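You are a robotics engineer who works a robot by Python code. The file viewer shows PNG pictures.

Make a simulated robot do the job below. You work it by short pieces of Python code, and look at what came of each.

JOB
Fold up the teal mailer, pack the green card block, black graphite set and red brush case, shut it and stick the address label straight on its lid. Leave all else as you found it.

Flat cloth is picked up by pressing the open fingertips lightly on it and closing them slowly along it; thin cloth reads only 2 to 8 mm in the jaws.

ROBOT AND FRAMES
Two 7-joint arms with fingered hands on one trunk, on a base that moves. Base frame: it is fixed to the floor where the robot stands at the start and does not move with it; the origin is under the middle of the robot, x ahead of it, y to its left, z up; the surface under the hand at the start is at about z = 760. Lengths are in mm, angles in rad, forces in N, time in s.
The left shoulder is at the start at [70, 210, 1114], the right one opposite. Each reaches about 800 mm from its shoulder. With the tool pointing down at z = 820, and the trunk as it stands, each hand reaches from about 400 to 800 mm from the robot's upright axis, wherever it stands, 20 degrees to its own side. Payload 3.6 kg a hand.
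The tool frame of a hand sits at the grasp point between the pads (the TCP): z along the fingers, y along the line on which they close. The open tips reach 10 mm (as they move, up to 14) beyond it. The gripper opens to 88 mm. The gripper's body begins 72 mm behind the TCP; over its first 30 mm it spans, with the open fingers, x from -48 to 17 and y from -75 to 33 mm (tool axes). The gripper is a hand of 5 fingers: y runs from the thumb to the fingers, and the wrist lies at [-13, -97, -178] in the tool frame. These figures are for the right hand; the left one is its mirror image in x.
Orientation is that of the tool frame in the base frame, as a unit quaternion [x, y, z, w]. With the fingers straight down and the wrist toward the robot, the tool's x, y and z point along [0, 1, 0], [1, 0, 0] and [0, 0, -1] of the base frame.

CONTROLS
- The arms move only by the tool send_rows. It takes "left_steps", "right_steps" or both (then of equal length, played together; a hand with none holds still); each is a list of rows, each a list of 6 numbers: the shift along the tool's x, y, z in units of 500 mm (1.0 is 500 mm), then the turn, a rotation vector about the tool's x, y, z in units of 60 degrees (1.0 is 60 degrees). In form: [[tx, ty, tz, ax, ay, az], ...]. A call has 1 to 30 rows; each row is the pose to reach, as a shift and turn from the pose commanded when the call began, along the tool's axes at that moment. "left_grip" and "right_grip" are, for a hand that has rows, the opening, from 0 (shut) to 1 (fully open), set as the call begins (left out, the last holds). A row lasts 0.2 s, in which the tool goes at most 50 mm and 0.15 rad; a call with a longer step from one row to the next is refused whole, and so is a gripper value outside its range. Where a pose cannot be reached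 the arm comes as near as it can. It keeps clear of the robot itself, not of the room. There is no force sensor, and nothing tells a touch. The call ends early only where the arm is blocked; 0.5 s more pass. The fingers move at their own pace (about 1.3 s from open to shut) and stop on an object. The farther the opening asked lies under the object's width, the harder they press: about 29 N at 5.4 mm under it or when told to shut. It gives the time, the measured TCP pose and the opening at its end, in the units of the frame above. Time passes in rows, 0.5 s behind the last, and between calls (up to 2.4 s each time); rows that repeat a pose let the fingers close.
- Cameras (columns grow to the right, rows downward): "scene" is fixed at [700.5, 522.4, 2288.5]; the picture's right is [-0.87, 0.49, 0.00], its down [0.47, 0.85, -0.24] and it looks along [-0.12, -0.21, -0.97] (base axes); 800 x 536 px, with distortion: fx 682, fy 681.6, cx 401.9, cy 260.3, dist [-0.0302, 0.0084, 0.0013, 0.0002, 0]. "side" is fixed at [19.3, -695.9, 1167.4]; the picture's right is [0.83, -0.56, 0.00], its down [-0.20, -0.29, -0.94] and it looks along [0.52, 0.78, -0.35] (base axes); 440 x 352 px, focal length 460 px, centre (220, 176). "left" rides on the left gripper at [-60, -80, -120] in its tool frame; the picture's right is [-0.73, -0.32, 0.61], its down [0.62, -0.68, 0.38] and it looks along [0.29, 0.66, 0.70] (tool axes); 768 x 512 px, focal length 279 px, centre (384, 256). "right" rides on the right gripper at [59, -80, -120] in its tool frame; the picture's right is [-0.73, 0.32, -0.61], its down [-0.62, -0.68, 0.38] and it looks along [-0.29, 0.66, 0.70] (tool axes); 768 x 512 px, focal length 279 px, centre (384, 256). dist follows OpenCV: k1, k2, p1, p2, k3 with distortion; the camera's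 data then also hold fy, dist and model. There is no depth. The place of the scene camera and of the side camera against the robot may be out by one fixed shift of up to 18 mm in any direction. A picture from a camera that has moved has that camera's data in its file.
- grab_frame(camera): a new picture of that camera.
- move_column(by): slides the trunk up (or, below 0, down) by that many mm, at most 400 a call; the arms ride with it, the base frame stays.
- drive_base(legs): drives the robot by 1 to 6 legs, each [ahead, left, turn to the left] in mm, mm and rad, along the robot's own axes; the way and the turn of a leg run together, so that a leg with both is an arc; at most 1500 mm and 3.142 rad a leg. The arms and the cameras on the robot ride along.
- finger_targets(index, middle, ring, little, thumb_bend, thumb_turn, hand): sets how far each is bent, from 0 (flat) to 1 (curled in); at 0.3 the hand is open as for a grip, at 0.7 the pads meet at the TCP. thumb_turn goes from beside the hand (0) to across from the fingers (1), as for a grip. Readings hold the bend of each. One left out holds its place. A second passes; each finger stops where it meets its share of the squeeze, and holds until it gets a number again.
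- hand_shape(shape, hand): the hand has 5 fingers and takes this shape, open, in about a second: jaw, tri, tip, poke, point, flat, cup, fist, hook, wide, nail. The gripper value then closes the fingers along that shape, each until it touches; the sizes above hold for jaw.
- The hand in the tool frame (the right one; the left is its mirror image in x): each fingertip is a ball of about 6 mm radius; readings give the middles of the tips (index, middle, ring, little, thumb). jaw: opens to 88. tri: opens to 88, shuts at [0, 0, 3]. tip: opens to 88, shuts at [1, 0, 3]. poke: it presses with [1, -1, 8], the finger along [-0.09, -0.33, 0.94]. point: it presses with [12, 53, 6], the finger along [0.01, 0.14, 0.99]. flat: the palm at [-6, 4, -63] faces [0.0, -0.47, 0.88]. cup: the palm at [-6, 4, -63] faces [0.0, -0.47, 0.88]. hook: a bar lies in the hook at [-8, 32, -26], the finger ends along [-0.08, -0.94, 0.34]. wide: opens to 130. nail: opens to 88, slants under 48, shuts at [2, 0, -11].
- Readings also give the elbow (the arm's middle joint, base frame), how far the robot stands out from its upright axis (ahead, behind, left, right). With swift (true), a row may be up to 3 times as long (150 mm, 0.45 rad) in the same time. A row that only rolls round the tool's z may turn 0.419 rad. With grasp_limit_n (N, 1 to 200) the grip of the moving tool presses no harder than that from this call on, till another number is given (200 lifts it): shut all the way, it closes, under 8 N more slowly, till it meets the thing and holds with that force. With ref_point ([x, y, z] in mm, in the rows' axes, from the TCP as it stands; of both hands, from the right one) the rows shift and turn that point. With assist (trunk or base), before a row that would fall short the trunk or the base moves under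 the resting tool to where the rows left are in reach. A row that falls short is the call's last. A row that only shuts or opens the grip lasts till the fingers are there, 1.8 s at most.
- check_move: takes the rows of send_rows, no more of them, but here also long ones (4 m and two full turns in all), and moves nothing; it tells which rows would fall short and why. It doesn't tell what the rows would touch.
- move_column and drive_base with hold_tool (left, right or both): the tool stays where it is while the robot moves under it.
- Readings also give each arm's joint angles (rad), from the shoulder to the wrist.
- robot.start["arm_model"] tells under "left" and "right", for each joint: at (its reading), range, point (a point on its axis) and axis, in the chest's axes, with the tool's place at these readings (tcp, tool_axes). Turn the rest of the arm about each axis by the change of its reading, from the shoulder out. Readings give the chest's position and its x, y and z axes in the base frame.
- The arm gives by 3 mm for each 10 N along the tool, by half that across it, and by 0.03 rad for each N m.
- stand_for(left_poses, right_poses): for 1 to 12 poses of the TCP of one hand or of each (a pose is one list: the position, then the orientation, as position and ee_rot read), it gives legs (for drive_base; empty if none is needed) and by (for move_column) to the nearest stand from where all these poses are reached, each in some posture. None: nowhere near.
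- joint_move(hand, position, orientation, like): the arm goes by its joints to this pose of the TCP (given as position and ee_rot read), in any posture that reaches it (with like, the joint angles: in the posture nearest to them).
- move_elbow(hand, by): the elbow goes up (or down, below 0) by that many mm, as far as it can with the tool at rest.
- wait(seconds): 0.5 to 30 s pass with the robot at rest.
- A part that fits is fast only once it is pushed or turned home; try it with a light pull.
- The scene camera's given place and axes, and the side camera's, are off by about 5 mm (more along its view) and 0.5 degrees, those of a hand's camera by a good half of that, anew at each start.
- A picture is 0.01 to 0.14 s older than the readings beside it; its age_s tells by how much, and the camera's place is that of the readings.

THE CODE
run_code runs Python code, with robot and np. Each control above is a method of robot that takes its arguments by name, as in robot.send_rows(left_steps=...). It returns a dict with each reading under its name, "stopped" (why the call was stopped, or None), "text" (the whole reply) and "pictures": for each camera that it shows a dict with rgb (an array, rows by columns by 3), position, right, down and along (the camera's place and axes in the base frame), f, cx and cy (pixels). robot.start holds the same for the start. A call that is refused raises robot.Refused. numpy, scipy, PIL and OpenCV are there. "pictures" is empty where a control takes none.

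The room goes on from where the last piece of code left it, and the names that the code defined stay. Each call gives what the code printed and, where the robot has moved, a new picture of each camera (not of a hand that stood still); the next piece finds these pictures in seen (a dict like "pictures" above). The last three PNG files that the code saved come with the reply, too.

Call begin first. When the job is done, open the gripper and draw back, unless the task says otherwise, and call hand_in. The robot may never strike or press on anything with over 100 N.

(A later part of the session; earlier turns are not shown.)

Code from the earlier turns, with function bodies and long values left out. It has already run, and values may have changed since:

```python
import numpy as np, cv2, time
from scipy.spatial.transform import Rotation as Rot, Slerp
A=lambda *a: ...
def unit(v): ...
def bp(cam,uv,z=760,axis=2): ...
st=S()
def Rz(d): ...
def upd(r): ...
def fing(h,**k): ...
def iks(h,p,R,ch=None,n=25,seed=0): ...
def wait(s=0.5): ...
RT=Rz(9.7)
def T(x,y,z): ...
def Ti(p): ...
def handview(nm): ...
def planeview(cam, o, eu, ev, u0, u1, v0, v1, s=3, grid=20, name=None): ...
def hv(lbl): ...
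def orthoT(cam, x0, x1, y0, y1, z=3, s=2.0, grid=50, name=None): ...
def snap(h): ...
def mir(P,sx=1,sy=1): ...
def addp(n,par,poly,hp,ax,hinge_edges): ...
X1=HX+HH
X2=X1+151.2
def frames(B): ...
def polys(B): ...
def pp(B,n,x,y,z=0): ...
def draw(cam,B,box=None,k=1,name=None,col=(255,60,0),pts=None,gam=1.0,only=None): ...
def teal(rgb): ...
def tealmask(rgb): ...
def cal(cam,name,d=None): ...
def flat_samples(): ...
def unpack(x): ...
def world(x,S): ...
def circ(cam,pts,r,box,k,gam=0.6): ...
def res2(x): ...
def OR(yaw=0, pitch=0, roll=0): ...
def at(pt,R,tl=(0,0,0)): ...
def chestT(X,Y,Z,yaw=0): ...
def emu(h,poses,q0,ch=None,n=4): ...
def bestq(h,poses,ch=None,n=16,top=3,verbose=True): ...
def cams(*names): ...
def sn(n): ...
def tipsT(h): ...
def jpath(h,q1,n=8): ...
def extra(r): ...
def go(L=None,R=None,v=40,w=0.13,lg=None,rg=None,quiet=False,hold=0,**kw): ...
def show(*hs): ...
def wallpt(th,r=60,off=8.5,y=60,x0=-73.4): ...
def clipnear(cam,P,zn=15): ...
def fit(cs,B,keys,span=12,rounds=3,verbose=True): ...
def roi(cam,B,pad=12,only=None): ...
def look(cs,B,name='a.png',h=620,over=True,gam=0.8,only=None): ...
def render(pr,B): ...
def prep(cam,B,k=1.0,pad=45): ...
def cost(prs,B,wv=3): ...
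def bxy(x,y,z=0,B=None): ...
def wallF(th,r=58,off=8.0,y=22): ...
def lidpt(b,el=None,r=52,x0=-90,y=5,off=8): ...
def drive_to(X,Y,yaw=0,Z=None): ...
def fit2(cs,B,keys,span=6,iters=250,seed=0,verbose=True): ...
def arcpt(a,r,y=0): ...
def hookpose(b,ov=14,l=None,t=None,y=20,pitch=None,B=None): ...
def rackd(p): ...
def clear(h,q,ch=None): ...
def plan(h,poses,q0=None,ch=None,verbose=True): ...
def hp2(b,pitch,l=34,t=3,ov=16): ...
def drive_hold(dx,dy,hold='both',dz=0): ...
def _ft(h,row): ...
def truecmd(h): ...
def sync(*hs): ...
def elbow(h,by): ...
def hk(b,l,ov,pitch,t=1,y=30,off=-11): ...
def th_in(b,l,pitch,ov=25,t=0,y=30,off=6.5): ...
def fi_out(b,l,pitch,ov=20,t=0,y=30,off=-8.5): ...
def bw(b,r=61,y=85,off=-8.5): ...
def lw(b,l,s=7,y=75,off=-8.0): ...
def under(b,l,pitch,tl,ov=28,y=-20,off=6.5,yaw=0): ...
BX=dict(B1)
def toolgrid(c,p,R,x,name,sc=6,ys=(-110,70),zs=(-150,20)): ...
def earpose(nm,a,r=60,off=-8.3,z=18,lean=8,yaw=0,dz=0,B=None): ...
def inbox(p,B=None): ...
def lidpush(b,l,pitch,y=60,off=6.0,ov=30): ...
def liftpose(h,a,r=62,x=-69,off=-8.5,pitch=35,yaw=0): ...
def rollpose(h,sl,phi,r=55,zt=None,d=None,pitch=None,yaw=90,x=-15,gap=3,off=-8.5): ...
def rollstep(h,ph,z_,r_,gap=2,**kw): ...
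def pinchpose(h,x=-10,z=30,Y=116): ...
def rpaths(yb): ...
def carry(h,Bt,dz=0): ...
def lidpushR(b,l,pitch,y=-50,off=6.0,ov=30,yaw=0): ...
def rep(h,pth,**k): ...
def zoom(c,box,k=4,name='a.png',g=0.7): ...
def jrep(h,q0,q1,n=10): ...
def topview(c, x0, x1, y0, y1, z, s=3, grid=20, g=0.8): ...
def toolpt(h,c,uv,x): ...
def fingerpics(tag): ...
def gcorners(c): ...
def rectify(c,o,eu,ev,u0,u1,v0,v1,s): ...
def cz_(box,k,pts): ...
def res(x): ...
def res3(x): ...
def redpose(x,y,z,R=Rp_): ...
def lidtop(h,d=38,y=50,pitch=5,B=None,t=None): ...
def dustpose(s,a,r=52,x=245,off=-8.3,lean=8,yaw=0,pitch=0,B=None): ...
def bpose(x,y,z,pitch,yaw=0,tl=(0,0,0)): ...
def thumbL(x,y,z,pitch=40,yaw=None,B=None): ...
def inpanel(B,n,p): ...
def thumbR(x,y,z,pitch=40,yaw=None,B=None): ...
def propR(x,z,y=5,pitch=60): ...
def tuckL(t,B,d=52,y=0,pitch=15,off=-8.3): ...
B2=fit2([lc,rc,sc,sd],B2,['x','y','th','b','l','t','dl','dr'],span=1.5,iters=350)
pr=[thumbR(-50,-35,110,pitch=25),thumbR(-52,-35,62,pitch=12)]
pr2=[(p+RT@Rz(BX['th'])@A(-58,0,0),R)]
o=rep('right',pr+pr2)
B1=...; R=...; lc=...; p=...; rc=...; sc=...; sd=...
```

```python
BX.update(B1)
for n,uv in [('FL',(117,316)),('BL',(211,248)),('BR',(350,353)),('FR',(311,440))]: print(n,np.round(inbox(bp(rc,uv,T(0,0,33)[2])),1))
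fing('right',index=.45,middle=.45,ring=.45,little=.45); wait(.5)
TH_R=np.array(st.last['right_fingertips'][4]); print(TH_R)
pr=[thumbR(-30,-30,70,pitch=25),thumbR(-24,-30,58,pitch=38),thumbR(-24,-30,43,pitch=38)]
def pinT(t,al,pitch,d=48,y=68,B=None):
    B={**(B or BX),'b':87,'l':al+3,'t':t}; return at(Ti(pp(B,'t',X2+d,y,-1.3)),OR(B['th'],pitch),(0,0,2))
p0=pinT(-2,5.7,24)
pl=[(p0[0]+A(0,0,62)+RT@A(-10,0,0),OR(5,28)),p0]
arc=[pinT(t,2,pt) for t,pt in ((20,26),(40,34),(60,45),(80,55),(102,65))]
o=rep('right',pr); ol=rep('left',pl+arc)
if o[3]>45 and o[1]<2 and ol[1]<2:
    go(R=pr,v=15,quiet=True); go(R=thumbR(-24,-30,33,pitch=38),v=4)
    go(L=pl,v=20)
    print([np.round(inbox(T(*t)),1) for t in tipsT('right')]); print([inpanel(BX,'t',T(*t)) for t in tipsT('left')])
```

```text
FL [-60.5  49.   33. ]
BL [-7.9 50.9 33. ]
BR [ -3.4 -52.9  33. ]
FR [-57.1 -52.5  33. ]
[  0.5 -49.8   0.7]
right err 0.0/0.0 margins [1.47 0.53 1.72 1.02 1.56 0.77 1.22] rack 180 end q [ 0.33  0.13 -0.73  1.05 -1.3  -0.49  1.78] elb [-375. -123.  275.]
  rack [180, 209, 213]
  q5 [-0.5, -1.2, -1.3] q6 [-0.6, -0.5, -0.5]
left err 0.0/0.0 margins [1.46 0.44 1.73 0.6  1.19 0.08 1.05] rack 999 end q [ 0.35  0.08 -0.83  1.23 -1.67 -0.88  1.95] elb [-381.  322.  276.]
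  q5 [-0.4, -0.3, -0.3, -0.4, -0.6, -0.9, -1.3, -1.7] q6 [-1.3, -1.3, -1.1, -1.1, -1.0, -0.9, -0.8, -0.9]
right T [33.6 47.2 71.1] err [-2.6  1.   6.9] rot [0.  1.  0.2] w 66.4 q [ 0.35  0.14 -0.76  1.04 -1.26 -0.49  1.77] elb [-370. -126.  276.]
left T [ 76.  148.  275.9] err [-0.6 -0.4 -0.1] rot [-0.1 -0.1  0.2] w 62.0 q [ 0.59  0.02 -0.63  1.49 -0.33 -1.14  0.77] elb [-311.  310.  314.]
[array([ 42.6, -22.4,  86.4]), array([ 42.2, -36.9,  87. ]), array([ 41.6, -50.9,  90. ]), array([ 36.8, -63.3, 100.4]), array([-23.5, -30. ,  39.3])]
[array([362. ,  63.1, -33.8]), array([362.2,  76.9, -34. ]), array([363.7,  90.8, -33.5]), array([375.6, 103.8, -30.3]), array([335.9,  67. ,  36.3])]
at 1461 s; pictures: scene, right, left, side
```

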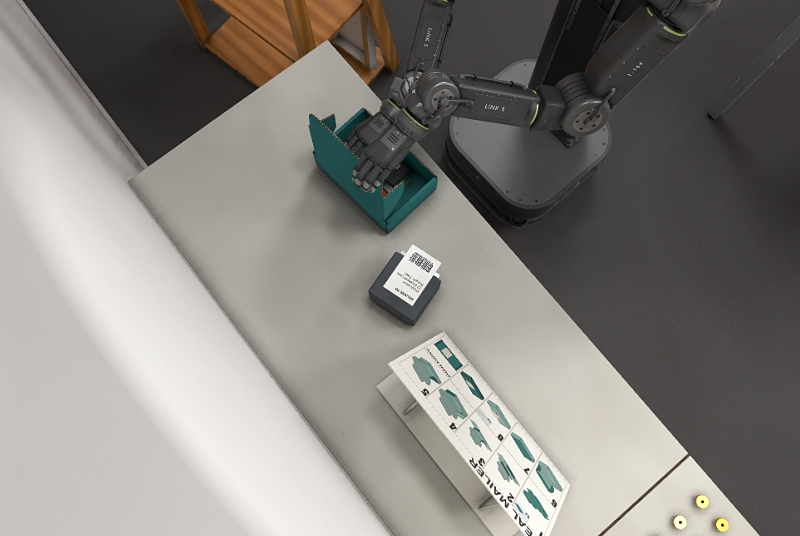

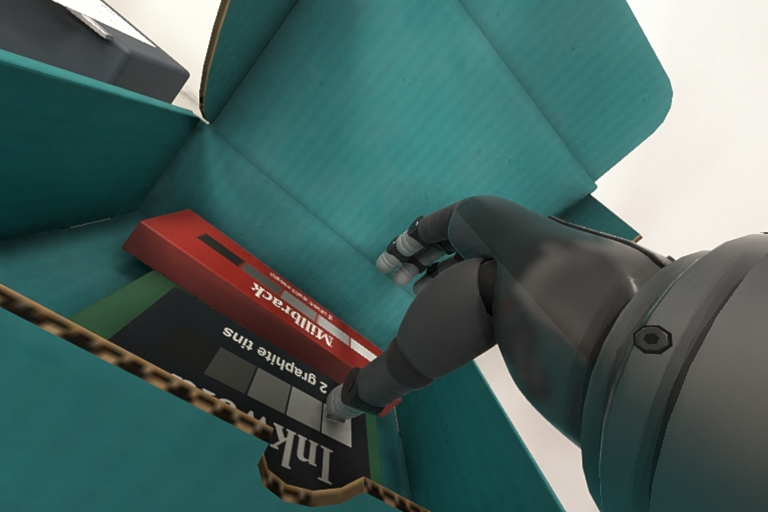

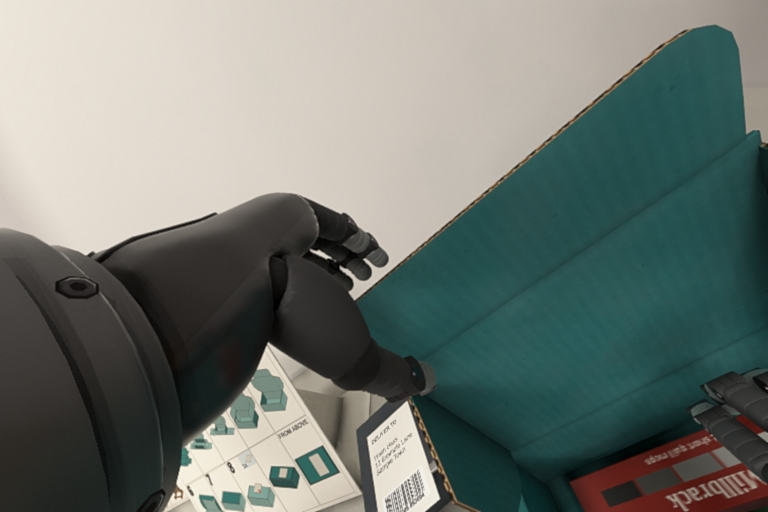

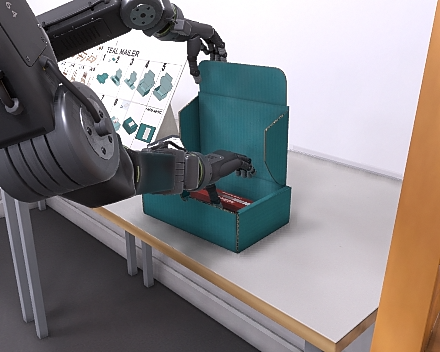

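```python
go(lg=0.0,grasp_limit_n=16,quiet=True); wait(1.2)
print([inpanel(BX,'t',T(*t)) for t in tipsT('left')])
arc=[pinT(t,2,pt) for t,pt in ((15,25),(28,28),(40,33),(50,38),(60,44))]
go(L=arc,v=7,w=0.08)
lc,rc,sc,sd=cams('left','right','scene','side')
B1=fit2([lc,rc,sc,sd],{**BX,'b':86,'l':7,'t':55},['x','y','th','b','l','t'],span=3,iters=350); 
look([lc,rc],B1,'a.png',h=420); print([inpanel(B1,'t',T(*t)) for t in tipsT('left')])
```

```text
[array([349.8,  64.8,  -1.6]), array([350.1,  76. ,  -3.7]), array([353.1,  91.2,  -2.3]), array([362.5, 102.6,   3.5]), array([347.2,  66.8,   7.8])]
left T [ 43.  143.7 261.9] err [-2.9 -2.2 10. ] rot [ 0.3 -0.6 -0.3] w 0.0 q [ 0.41  0.13 -0.78  1.57 -0.83 -0.92  1.18] elb [-360.  338.  283.]
{'x': 19.8, 'y': 74.5, 'th': 4.8, 'b': 93.2, 'l': 2.1, 't': 37.2} 6295
[array([344.3,  62.5,  -6.2]), array([344.8,  75.9,  -6.9]), array([348. ,  90.5,  -6.7]), array([360.4, 103.8,  -1.3]), array([347.5,  66.4,   2.5])]
at 1467 s; pictures: scene, left, side, a.png
```

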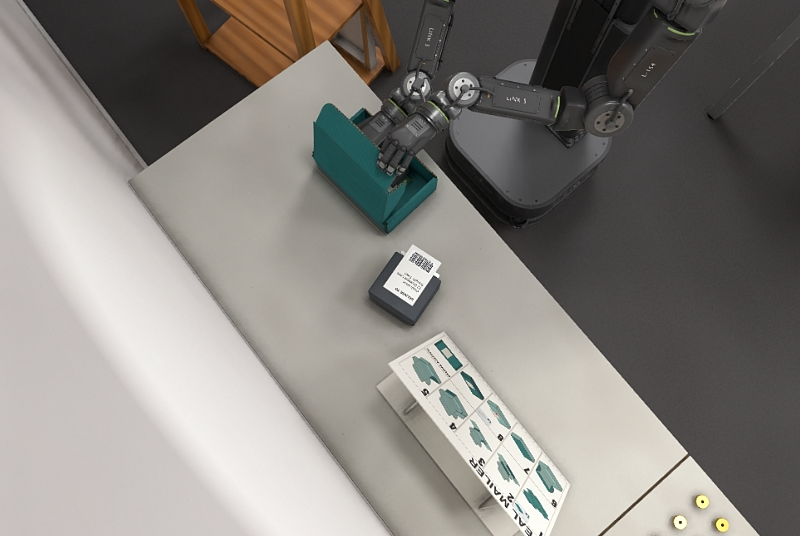

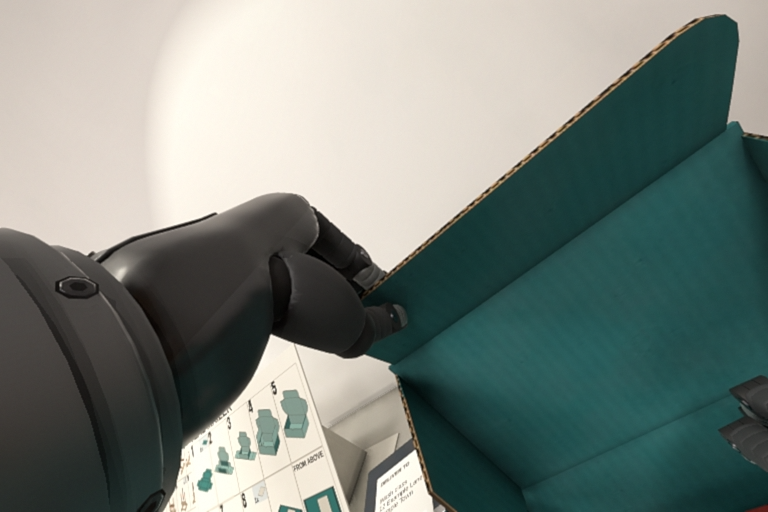

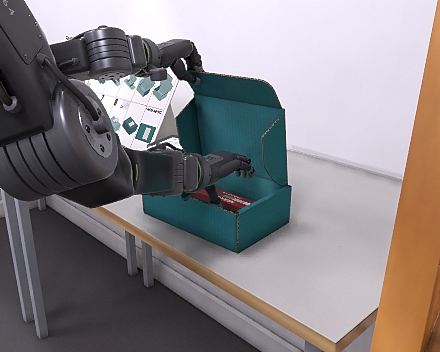

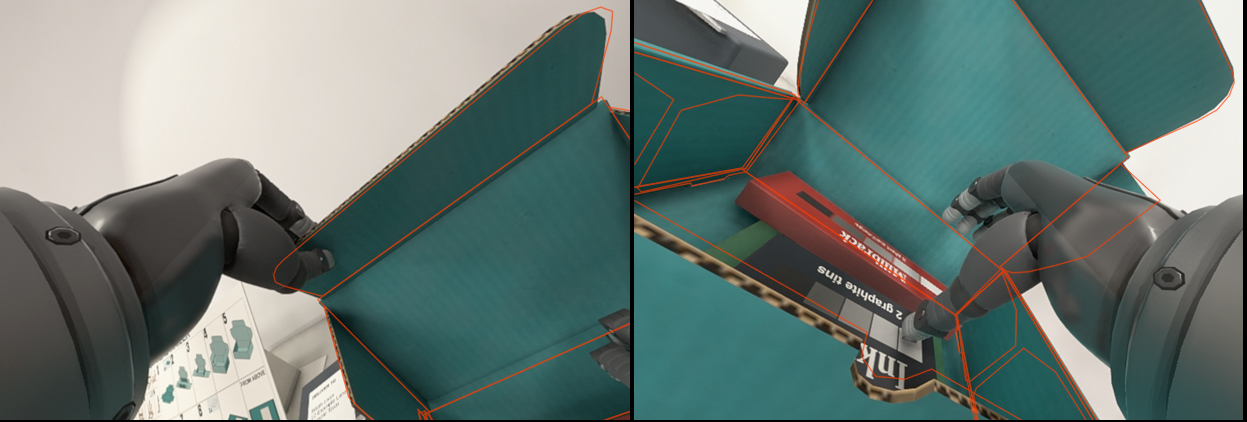

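```python
go(L=[pinT(48,3,48,d=46),pinT(56,2,57,d=46),pinT(64,1,65,d=46)],v=7,w=0.07)
lc,rc,sc,sd=cams('left','right','scene','side')
B1=fit2([lc,rc,sc,sd],{**BX,'b':88,'l':4,'t':60},['b','l','t'],span=3,iters=250); 
look([lc,rc],B1,'a.png',h=420); print([inpanel(B1,'t',T(*t)) for t in tipsT('left')])
```

```text
left T [ 48.2 145.5 251.1] err [-0.6 -0.6  2.8] rot [-0.1 -0.5 -0.1] w 0.0 q [ 0.41  0.13 -0.89  1.32 -1.51 -0.9   1.84] elb [-368.  336.  283.]
{'b': 84.7, 'l': 9.2, 't': 54.7} 6252
[array([344. ,  62.9,  -5.8]), array([344.5,  76.3,  -6.4]), array([347.7,  90.9,  -5.8]), array([359.6, 104.2,   0.7]), array([346.5,  66.8,   3.2])]
at 1469 s; pictures: scene, left, side, a.png
```

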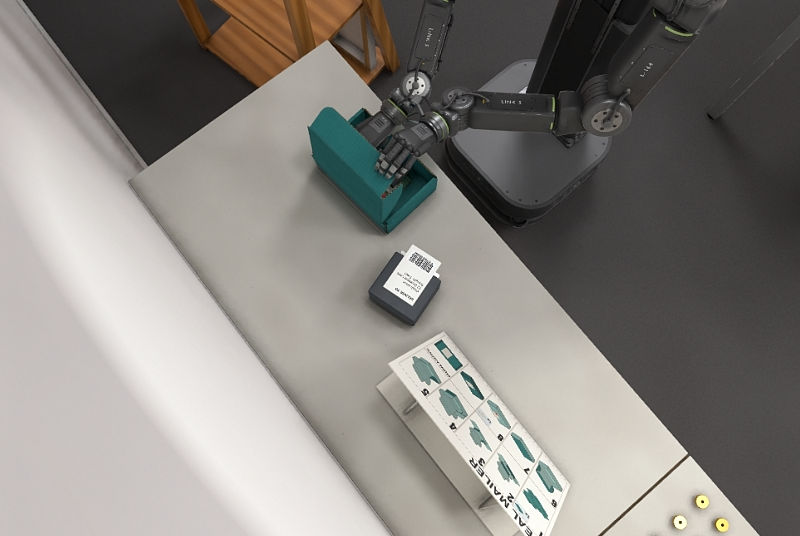

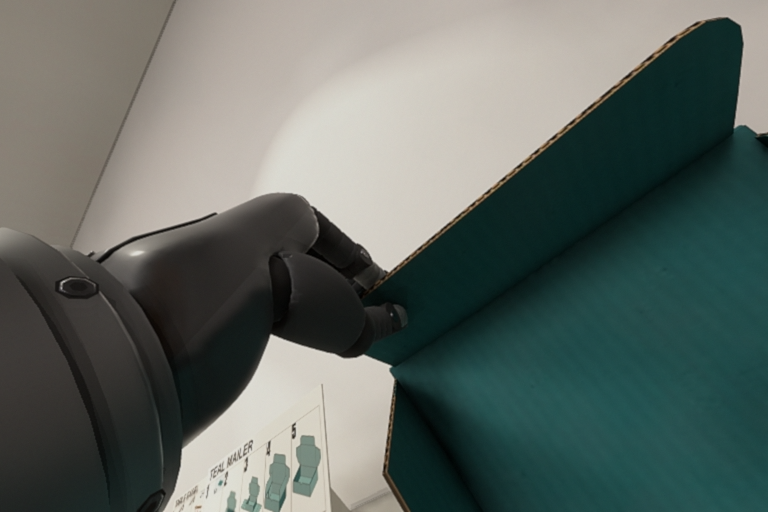

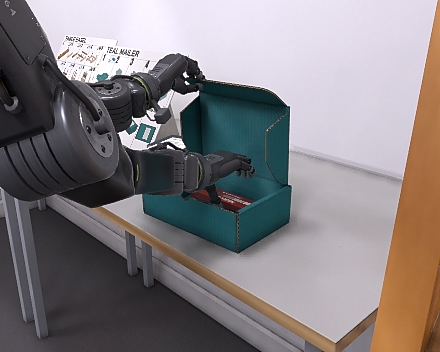

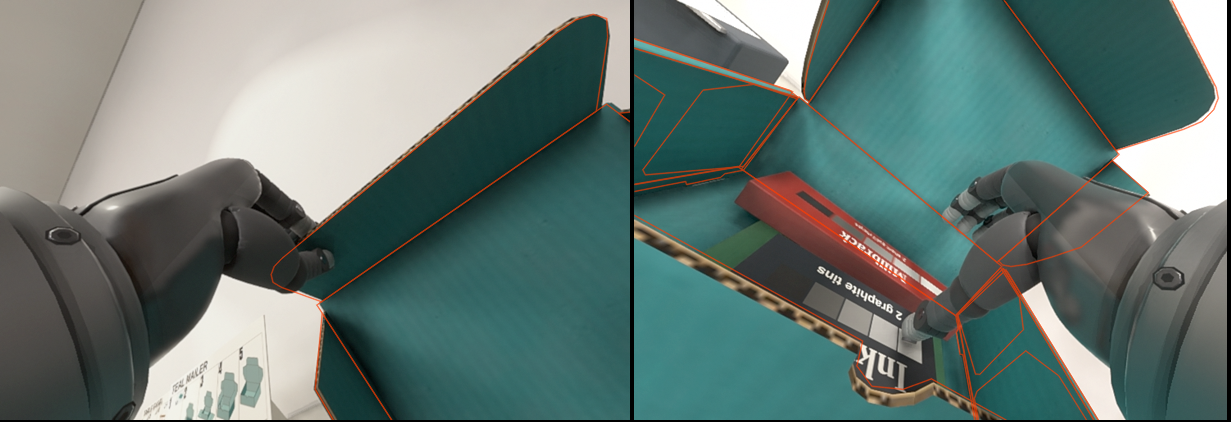

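```python
pth=[pinT(70,-1,72,d=45),pinT(78,-3,78,d=45)]
rep('left',pth+[pinT(102,-2,78,d=45)])
go(L=pth,v=7,w=0.07)
lc,rc,sc,sd=cams('left','right','scene','side')
B1=fit2([lc,rc,sc,sd],{**BX,'b':85,'l':3,'t':74},['b','l','t'],span=3,iters=250); 
look([lc,rc],B1,'a.png',h=420); print([inpanel(B1,'t',T(*t)) for t in tipsT('left')])
```

```text
left err 0.0/0.0 margins [1.61 0.44 1.54 0.83 1.02 0.27 0.69] rack 999 end q [ 0.51  0.04 -1.02  0.87 -1.84 -1.15  2.32] elb [-344.  304.  299.]
  q5 [-1.7, -1.8, -1.8] q6 [-1.0, -1.1, -1.1]
left T [ 57.3 145.9 242.1] err [ 0.1 -0.9  2.1] rot [ 0.  -0.3 -0.1] w 0.0 q [ 0.51  0.08 -1.02  1.   -1.8  -1.11  2.23] elb [-341.  318.  296.]
{'b': 84.1, 'l': 4.7, 't': 73.8} 7049
[array([344.4,  62.6,  -6.6]), array([344.8,  76. ,  -7.2]), array([348.1,  90.6,  -6.7]), array([360.1, 103.9,  -0.5]), array([347. ,  66.5,   2.3])]
at 1470 s; pictures: scene, left, side, a.png
```

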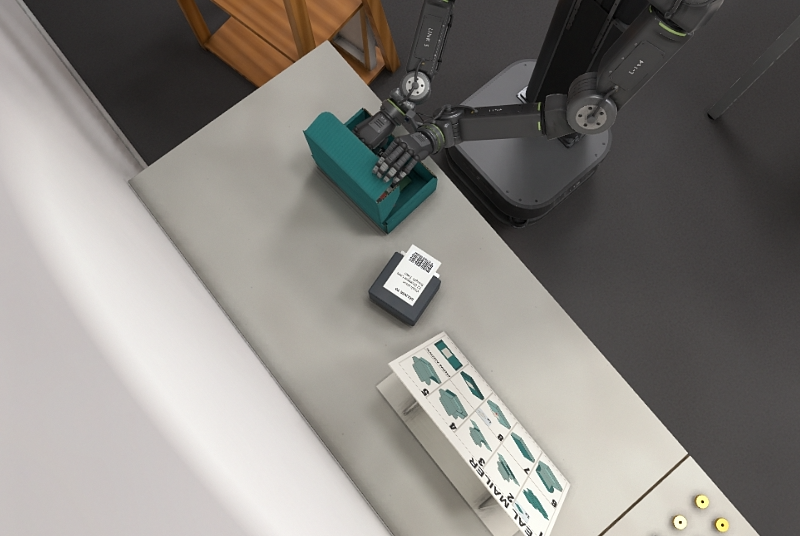

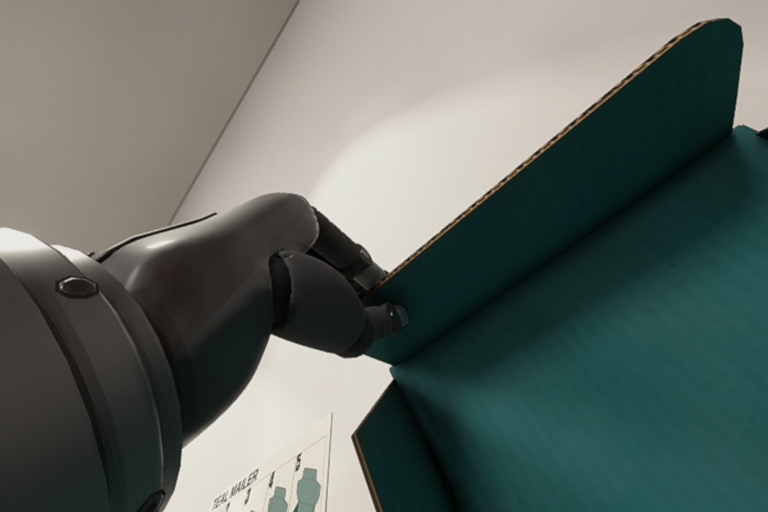

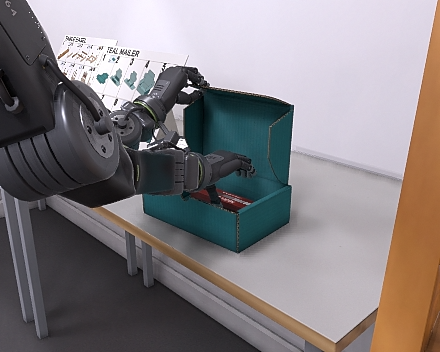

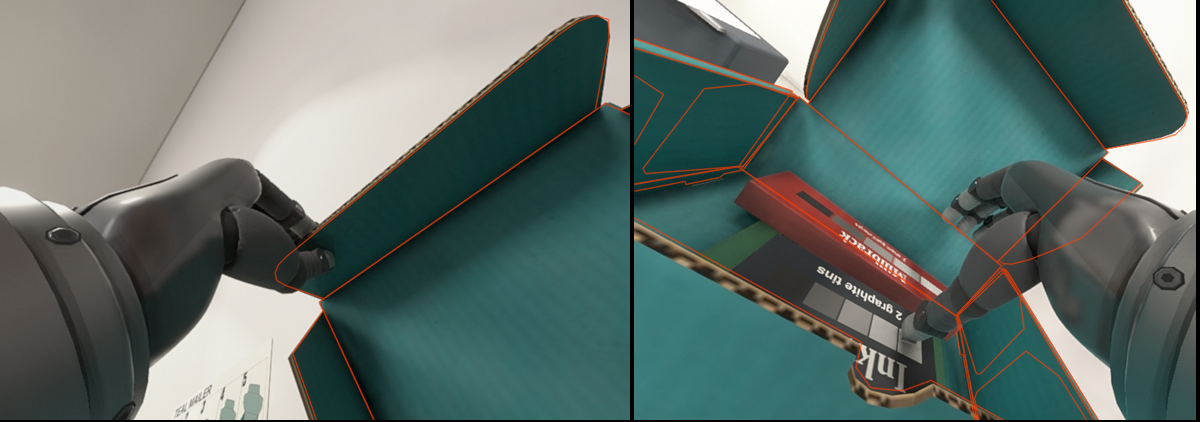

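```python
fing('left',thumb_bend=0.4); print(st.last['left_fingertips'])
IL_=np.array(st.last['left_fingertips'][1])
def pushT(t,al,pitch,d=44,y=76,off=-7): 
    B={**BX,'b':85,'l':al+5,'t':t}; return at(Ti(pp(B,'t',X2+d,y,off)),OR(B['th'],pitch),IL_)
print(Ti(pushT(76,-1,78)[0]),Ti(st.cmd['left'][0]))
go(L=[pushT(84,-1,76),pushT(94,-1,74),pushT(104,-1,72)],v=6,w=0.07); wait(.5)
lc,rc,sc,sd=cams('left','right','scene','side')
B1=fit2([lc,rc,sc,sd],{**BX,'b':85,'l':5,'t':100},['b','l','t'],span=3,iters=250); 
look([lc,rc],B1,'a.png',h=420); print([inpanel(B1,'t',T(*t)) for t in tipsT('left')])
```

```text
[[-3.9, 6.2, 5.6], [8.9, 6.6, 5.2], [24.9, 5.8, 2.1], [37.4, 0.7, -11.2], [4.6, -36.2, 1.7]]
[ 52.51 145.51 239.47] [ 57.2  146.81 240.01]
left T [ 47.3 144.3 220.6] err [-1.  -0.8  1.6] rot [ 0.2 -0.5 -0.1] w 29.9 q [ 0.46  0.09 -0.99  1.06 -1.73 -1.05  2.15] elb [-353.  320.  290.]
{'b': 82.9, 'l': 10.0, 't': 97.7} 6341
[array([338.5,  61.3,  -6.7]), array([338.9,  75.5,  -5.8]), array([341.8,  90.8,  -8. ]), array([356.1, 102.5,  -8.9]), array([362.5,  71. ,  30. ])]
at 1474 s; pictures: scene, left, side, a.png
```

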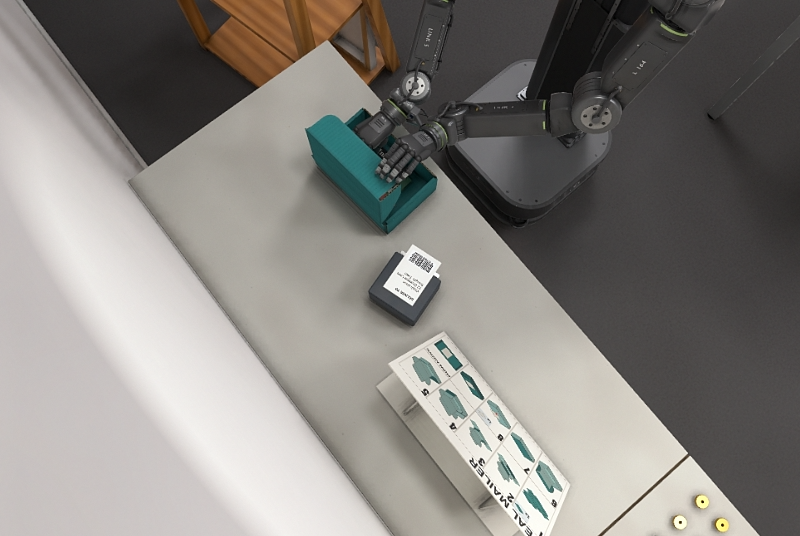

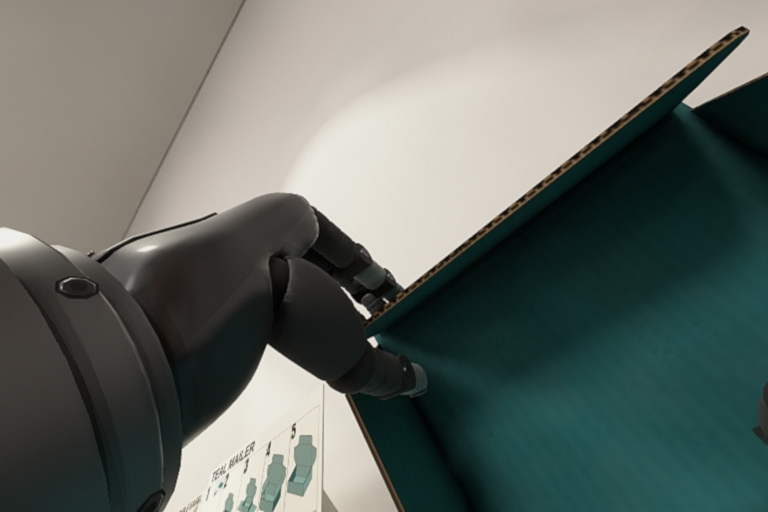

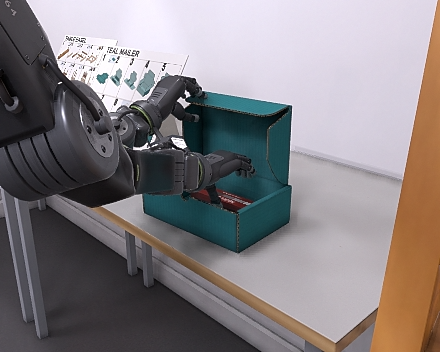

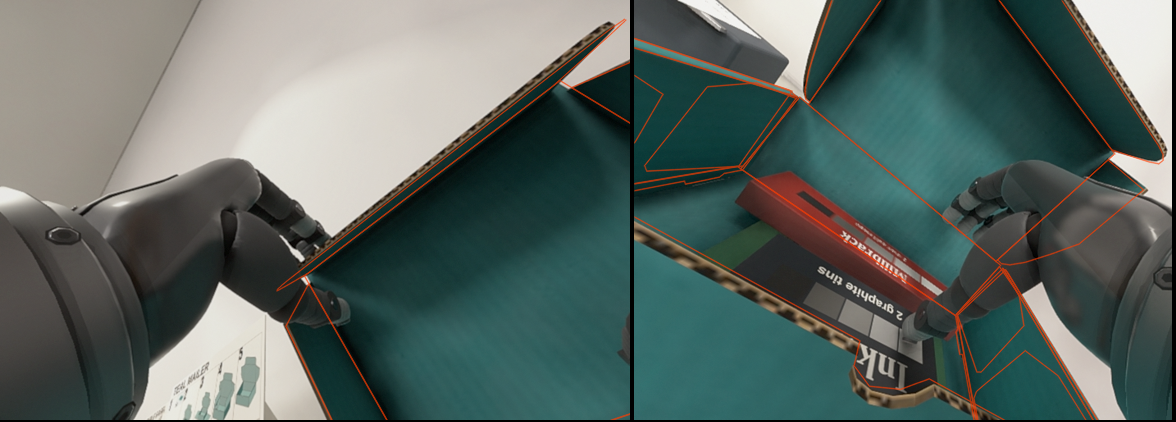

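```python
go(L=[pushT(111,-1,72)],v=5,w=0.07,quiet=True); wait(.5)
lc,rc,sc,sd=cams('left','right','scene','side')
B1=fit2([lc,rc,sc,sd],{**B1,'t':104},['b','l','t'],span=2,iters=200)
go(L=[pushT(95,0,72),pushT(75,1,70),pushT(55,2,66,d=52)],v=8,quiet=True)
p,R=st.cmd['left']
go(L=[(p+RT@A(-50,0,15),R),(T(-110,200,260),OR(5,45))],v=20,lg=0.6,grasp_limit_n=200)
lc,rc,sc,sd=cams('left','right','scene','side')
B2=fit2([lc,rc,sc,sd],{**BX,'b':86,'l':10,'t':65},['x','y','th','b','l','t','dl','dr'],span=2.5,iters=400); 
look([lc,rc],B2,'a.png',h=420)
```

```text
{'b': 83.9, 'l': 7.5, 't': 104.2} 6499
left T [-111.6  198.4  261.2] err [-1.6 -1.6  1.2] rot [ 0.1 -0.2 -0.3] w 52.1 q [-0.02  0.39 -0.8   2.15 -0.97 -1.05  1.16] elb [-493.  415.  267.]
{'x': 20.0, 'y': 75.3, 'th': 4.9, 'b': 85.9, 'l': 4.0, 't': 72.0, 'dl': 97.9, 'dr': 96.2} 6790
at 1480 s; pictures: scene, left, side, a.png
```

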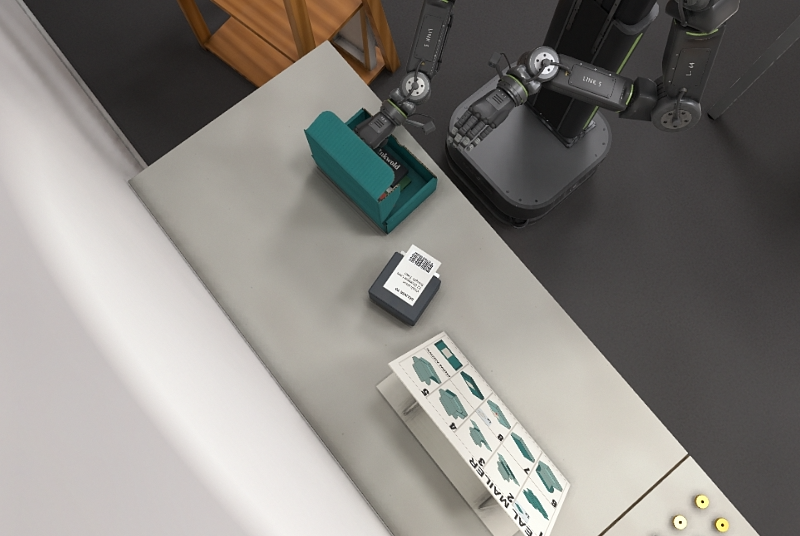

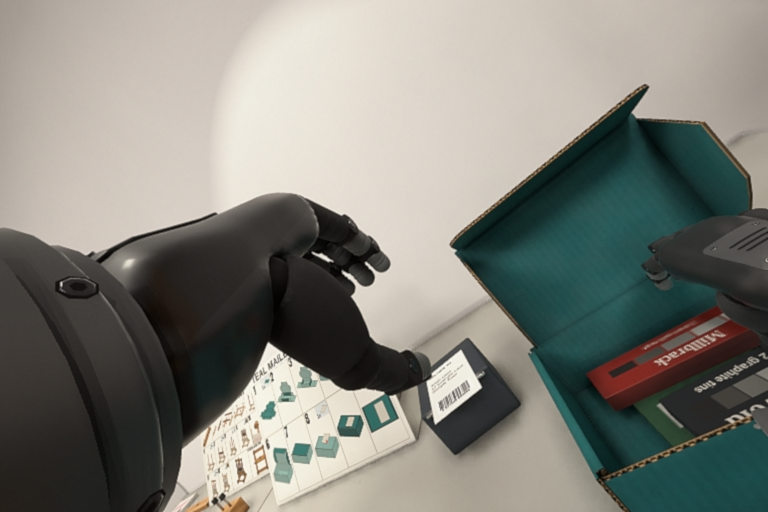

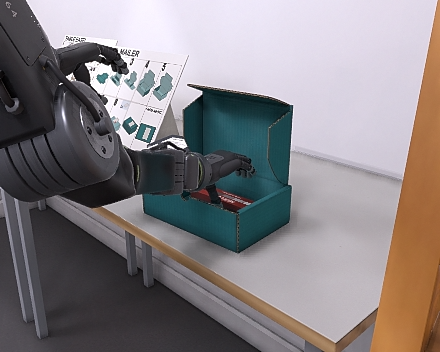

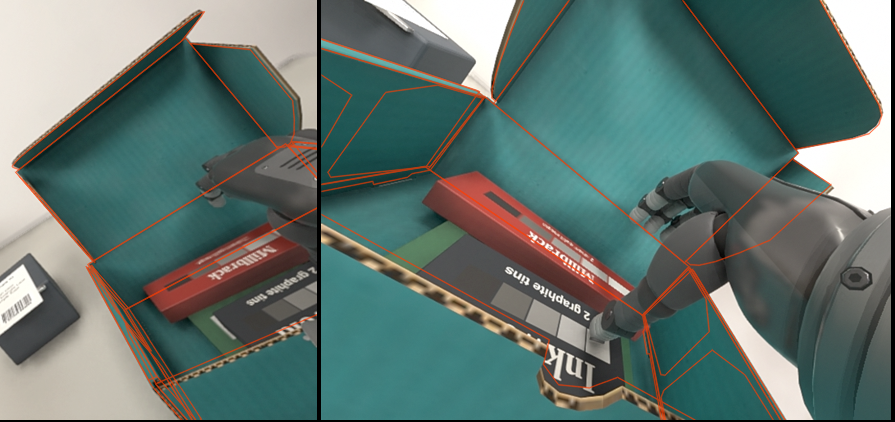

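```python
BX.update(B2); BX.update({'x':19.5,'y':75.2,'th':4.8,'dl':97,'dr':96})
go(R=[thumbR(-26,-30,60,pitch=38),thumbR(-60,-30,115,pitch=38),thumbR(-150,-40,150,pitch=35)],v=18,quiet=True)
go(rg=1.0,lg=0.7,quiet=True); wait(1)
def two(h,a,b,lean=0,tl=None):
    # thumb centre at table point a, finger centre toward table point b; lean>0: top of the hand outward
    tp=np.array(st.last[h+'_fingertips']) if tl is None else tl
    u=unit(tp[0]-tp[4]); w=unit(np.cross(u,A(0,0,1))); Mt=np.array([u,w,np.cross(u,w)]).T
    U=unit(RT@(A(*b)-A(*a))); W=unit(np.cross(U,A(0,0,-1))); Mw=np.array([U,W,np.cross(U,W)]).T
    Xb=RT@Rz(BX['th'])@A(1,0,0)
    R=Rot.from_rotvec(U*np.radians(-lean if h=='left' else lean)).as_matrix()@Mw@Mt.T
    return (T(*a)-R@tp[4],R)
PIN=lambda z,y=119: two('left',bxy(-48,y,z),bxy(26,y,z),28)
p,R=PIN(83); print([np.round(inbox(p+R@np.array(t))) for t in st.last['left_fingertips']],'cam',np.round(inbox(p+R@A(-59,-80,-120))),'wrist',np.round(inbox(p+R@A(13,-97,-178))))
rep('left',[PIN(150,135),PIN(90),PIN(78)])
lc,rc,sc,sd=cams('left','right','scene','side')
B2=fit2([lc,rc,sc,sd],BX,['x','y','th','b','l','t','f'],span=1.5,iters=300); 
look([lc,rc],B2,'a.png',h=420)
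for n,z in (('sl',0),): print('wall top',np.round(inbox(pp(BX,'pl',0,117.5+76+5,-2.5)),1), np.round(inbox(pp(BX,'f',-77.5-73,40,0)),1), np.round(inbox(pp(BX,'l',X1,0,0)),1))
```

```text
[array([ 25., 119.,  83.]), array([ 25., 131.,  76.]), array([ 24., 146.,  72.]), array([ 20., 160.,  75.]), array([-48., 119.,  83.])] cam [-87. 121. 220.] wrist [-111.  210.  238.]
left err 0.0/0.0 margins [1.18 0.73 1.82 0.39 2.13 0.37 1.86] rack 999 end q [ 0.42  0.33 -0.7   1.28  0.42 -0.67  0.88] elb [-365.  399.  297.]
  q5 [-0.7, -0.5, -0.3, -0.0, 0.2, 0.5, 0.4, 0.4] q6 [-1.0, -1.0, -1.0, -1.0, -0.9, -0.9, -0.7, -0.7]
{'x': 20.1, 'y': 75.3, 'th': 4.7, 'b': 86.1, 'l': 4.0, 't': 70.9, 'f': 89.2} 3690
wall top [ -0.  116.3  79.2] [-78.3  40.   75.5] [82.7 -0.  75.6]
at 1485 s; pictures: scene, right, left, side, a.png
```

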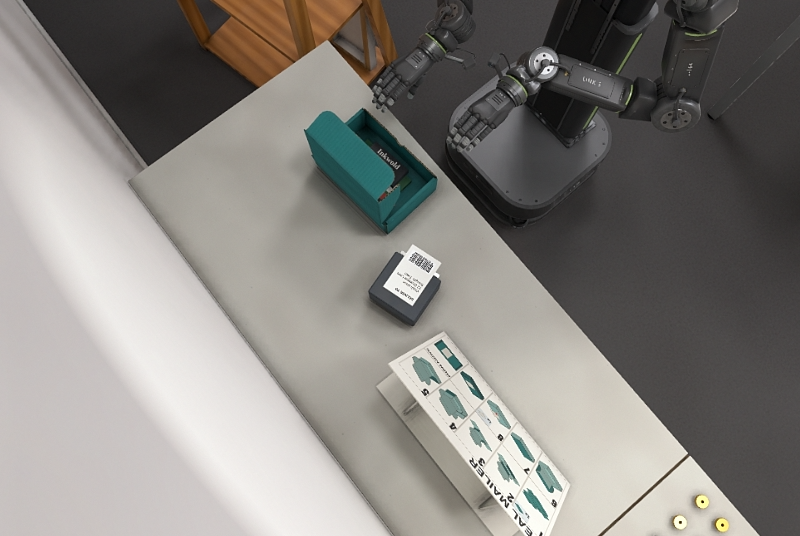

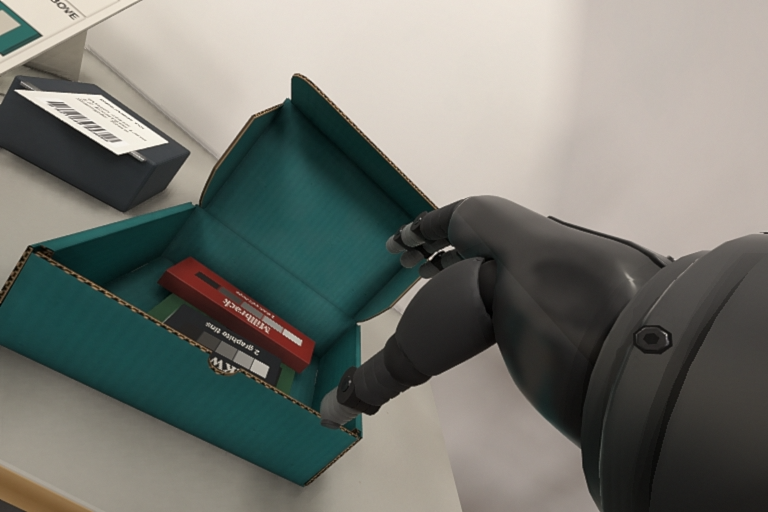

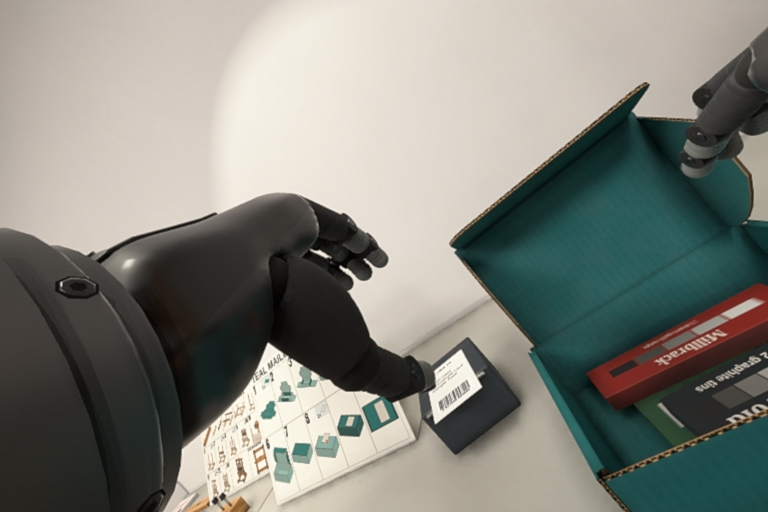

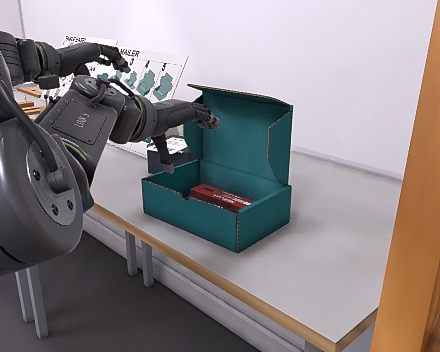

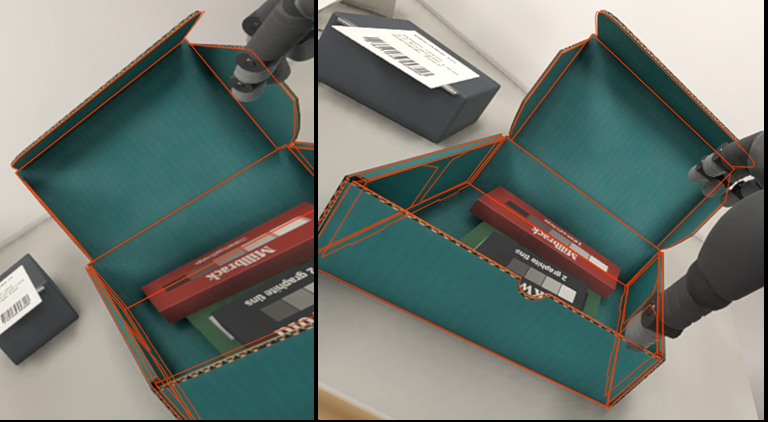

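```python
BX.update(B2)
pl=[two('left',bxy(-110,140,150),bxy(-36,140,165),20),PIN(125,128),PIN(100),PIN(89)]
rep('left',pl); go(L=pl,v=18)
print([np.round(inbox(T(*t)),1) for t in tipsT('left')])
lc,rc=cams('left','right'); zoom(lc,(300,180,560,440),3,'a.png'); zoom(rc,(0,120,260,330),3,'b.png')
```

```text
left err 0.0/0.0 margins [1.16 0.76 1.82 0.38 2.13 0.38 1.85] rack 999 end q [ 0.44  0.36 -0.74  1.32  0.43 -0.7   0.92] elb [-362.  408.  302.]
  q5 [-0.7, -0.5, -0.2, 0.0, 0.5, 0.4, 0.4] q6 [-1.0, -1.0, -1.0, -0.9, -0.8, -0.7, -0.7]
left T [ -1.2 197.   89.3] err [-0.2  0.6 -0.8] rot [-0.1 -0.   0.1] w 60.9 q [ 0.42  0.35 -0.71  1.33  0.42 -0.71  0.91] elb [-365.  405.  298.]
[array([ 24.9, 119.7,  88.3]), array([ 25.2, 131.8,  81.2]), array([ 23.6, 146.4,  77.5]), array([ 20.1, 160.9,  80. ]), array([-48.1, 119.5,  88.2])]
at 1489 s; pictures: scene, left, side, a.png, b.png
```

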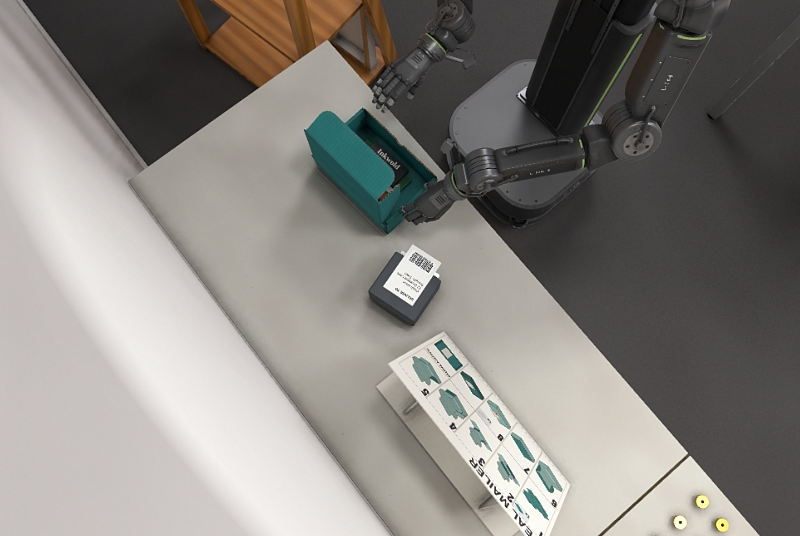

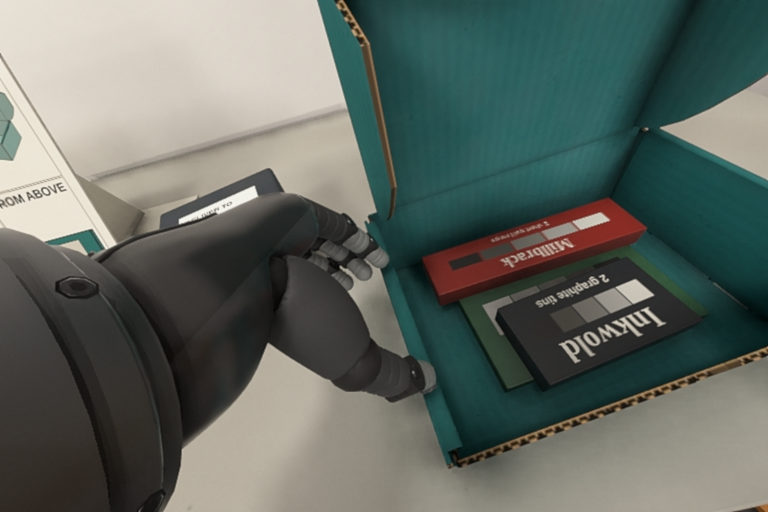

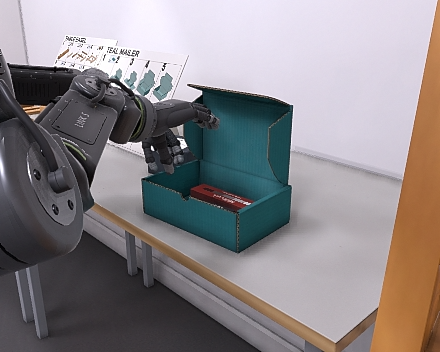

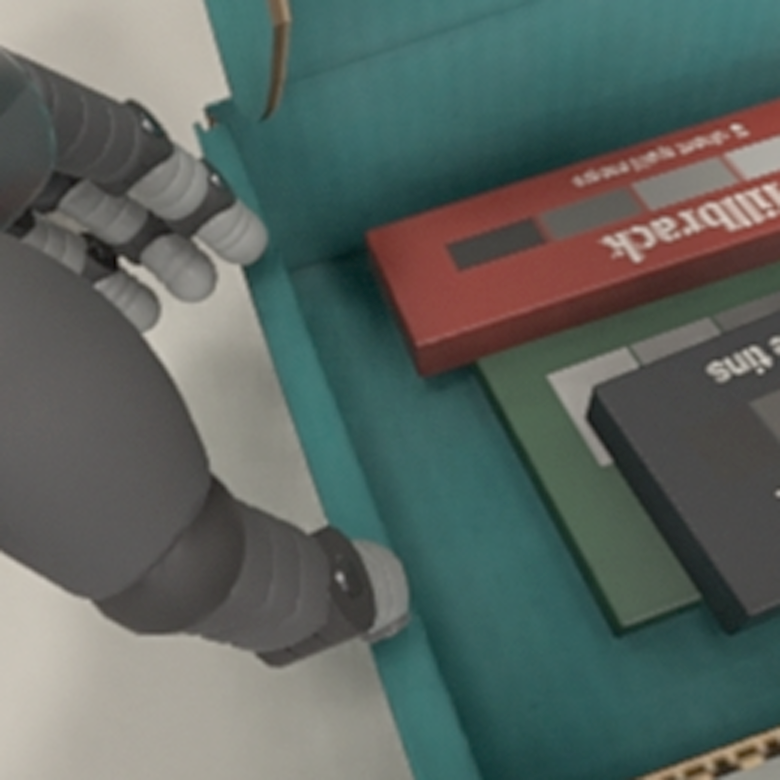

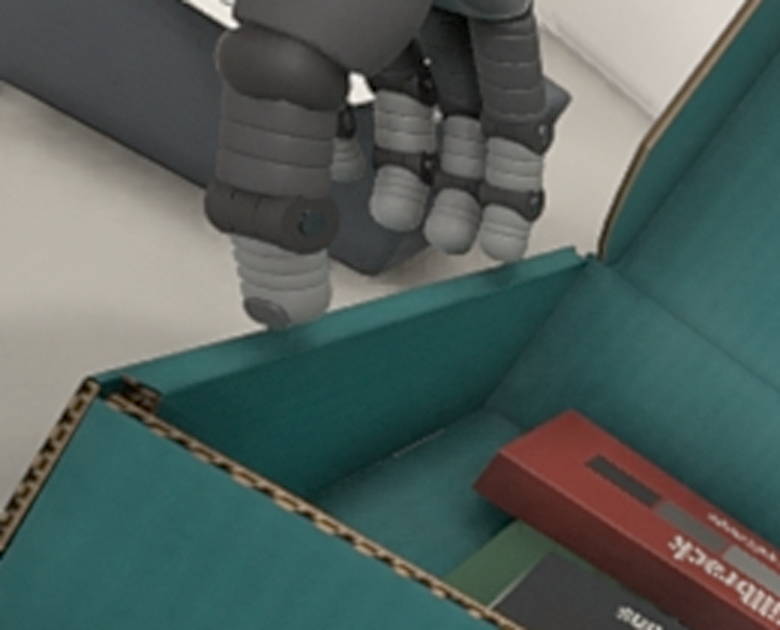

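```python
go(L=PIN(80.5,118.5),v=4); print([np.round(inbox(T(*t)),1) for t in tipsT('left')])
IR_=np.array(st.last['right_fingertips'][0]); print(IR_)
def lidF(phi,s,pitch,b=90,y=5,off=-8.5): 
    B={**BX,'b':b,'l':180-b-phi}; return at(Ti(pp(B,'l',X1+s,y,off)),OR(BX['th'],pitch),IR_)
pre=[bpose(-150,-20,250,30),bpose(-50,0,292,24),bpose(49,0,270,16),bpose(49,0,204,13)]
arc=[lidF(ph,141,pt,b) for ph,pt,b in ((88,13,87),(78,13,89),(68,15,90),(58,18,90),(48,22,90))]
o=rep('right',pre+arc)
if o[3]>45 and o[1]<2 and o[2][5]>0.02:
    go(R=pre,v=22,quiet=True); go(R=arc,v=10)
    lc,rc,sc,sd=cams('left','right','scene','side')
    B2=fit2([lc,rc,sc,sd],{**BX,'b':90,'l':42},['x','y','th','b','l','t'],span=1.5,iters=300); 
    look([lc,rc],B2,'a.png',h=420)
```

```text
left T [ -1.2 195.9  83.1] err [-0.2 -0.   1.5] rot [-0.2  0.1 -0.1] w 61.0 q [ 0.43  0.34 -0.72  1.3   0.43 -0.69  0.9 ] elb [-363.  401.  297.]
[array([ 24.8, 118.4,  82. ]), array([ 25.1, 130.6,  74.9]), array([ 23.6, 145.2,  71.1]), array([ 20.1, 159.7,  73.7]), array([-49.9, 117.2,  83.5])]
[ 5.3 49.2  2.4]
right err 0.0/0.0 margins [1.21 0.51 1.76 0.25 2.32 0.09 2.08] rack 165 end q [ 0.26  0.25 -0.76  1.75 -0.38 -1.01  0.89] elb [-398. -160.  271.]
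  rack [164, 165, 172, 176, 183, 192, 189, 186, 184, 184, 188]
  q5 [-0.5, -0.4, -0.2, -0.1, -0.0, -0.0, -0.1, -0.1, -0.1, -0.2, -0.4] q6 [-1.2, -1.3, -1.3, -1.3, -1.2, -1.1, -1.1, -1.2, -1.1, -1.1, -1.0]
right T [-36.1  68.6 170.6] err [ 0.7 -1.8  0.5] rot [ 0.1 -0.1  0.1] w 85.3 q [ 0.28  0.29 -0.81  1.77 -0.37 -1.04  0.94] elb [-392. -173.  277.]
{'x': 17.9, 'y': 65.3, 'th': 3.9, 'b': 92.3, 'l': 39.5, 't': 74.4} 2304
at 1497 s; pictures: scene, right, left, side, a.png
```

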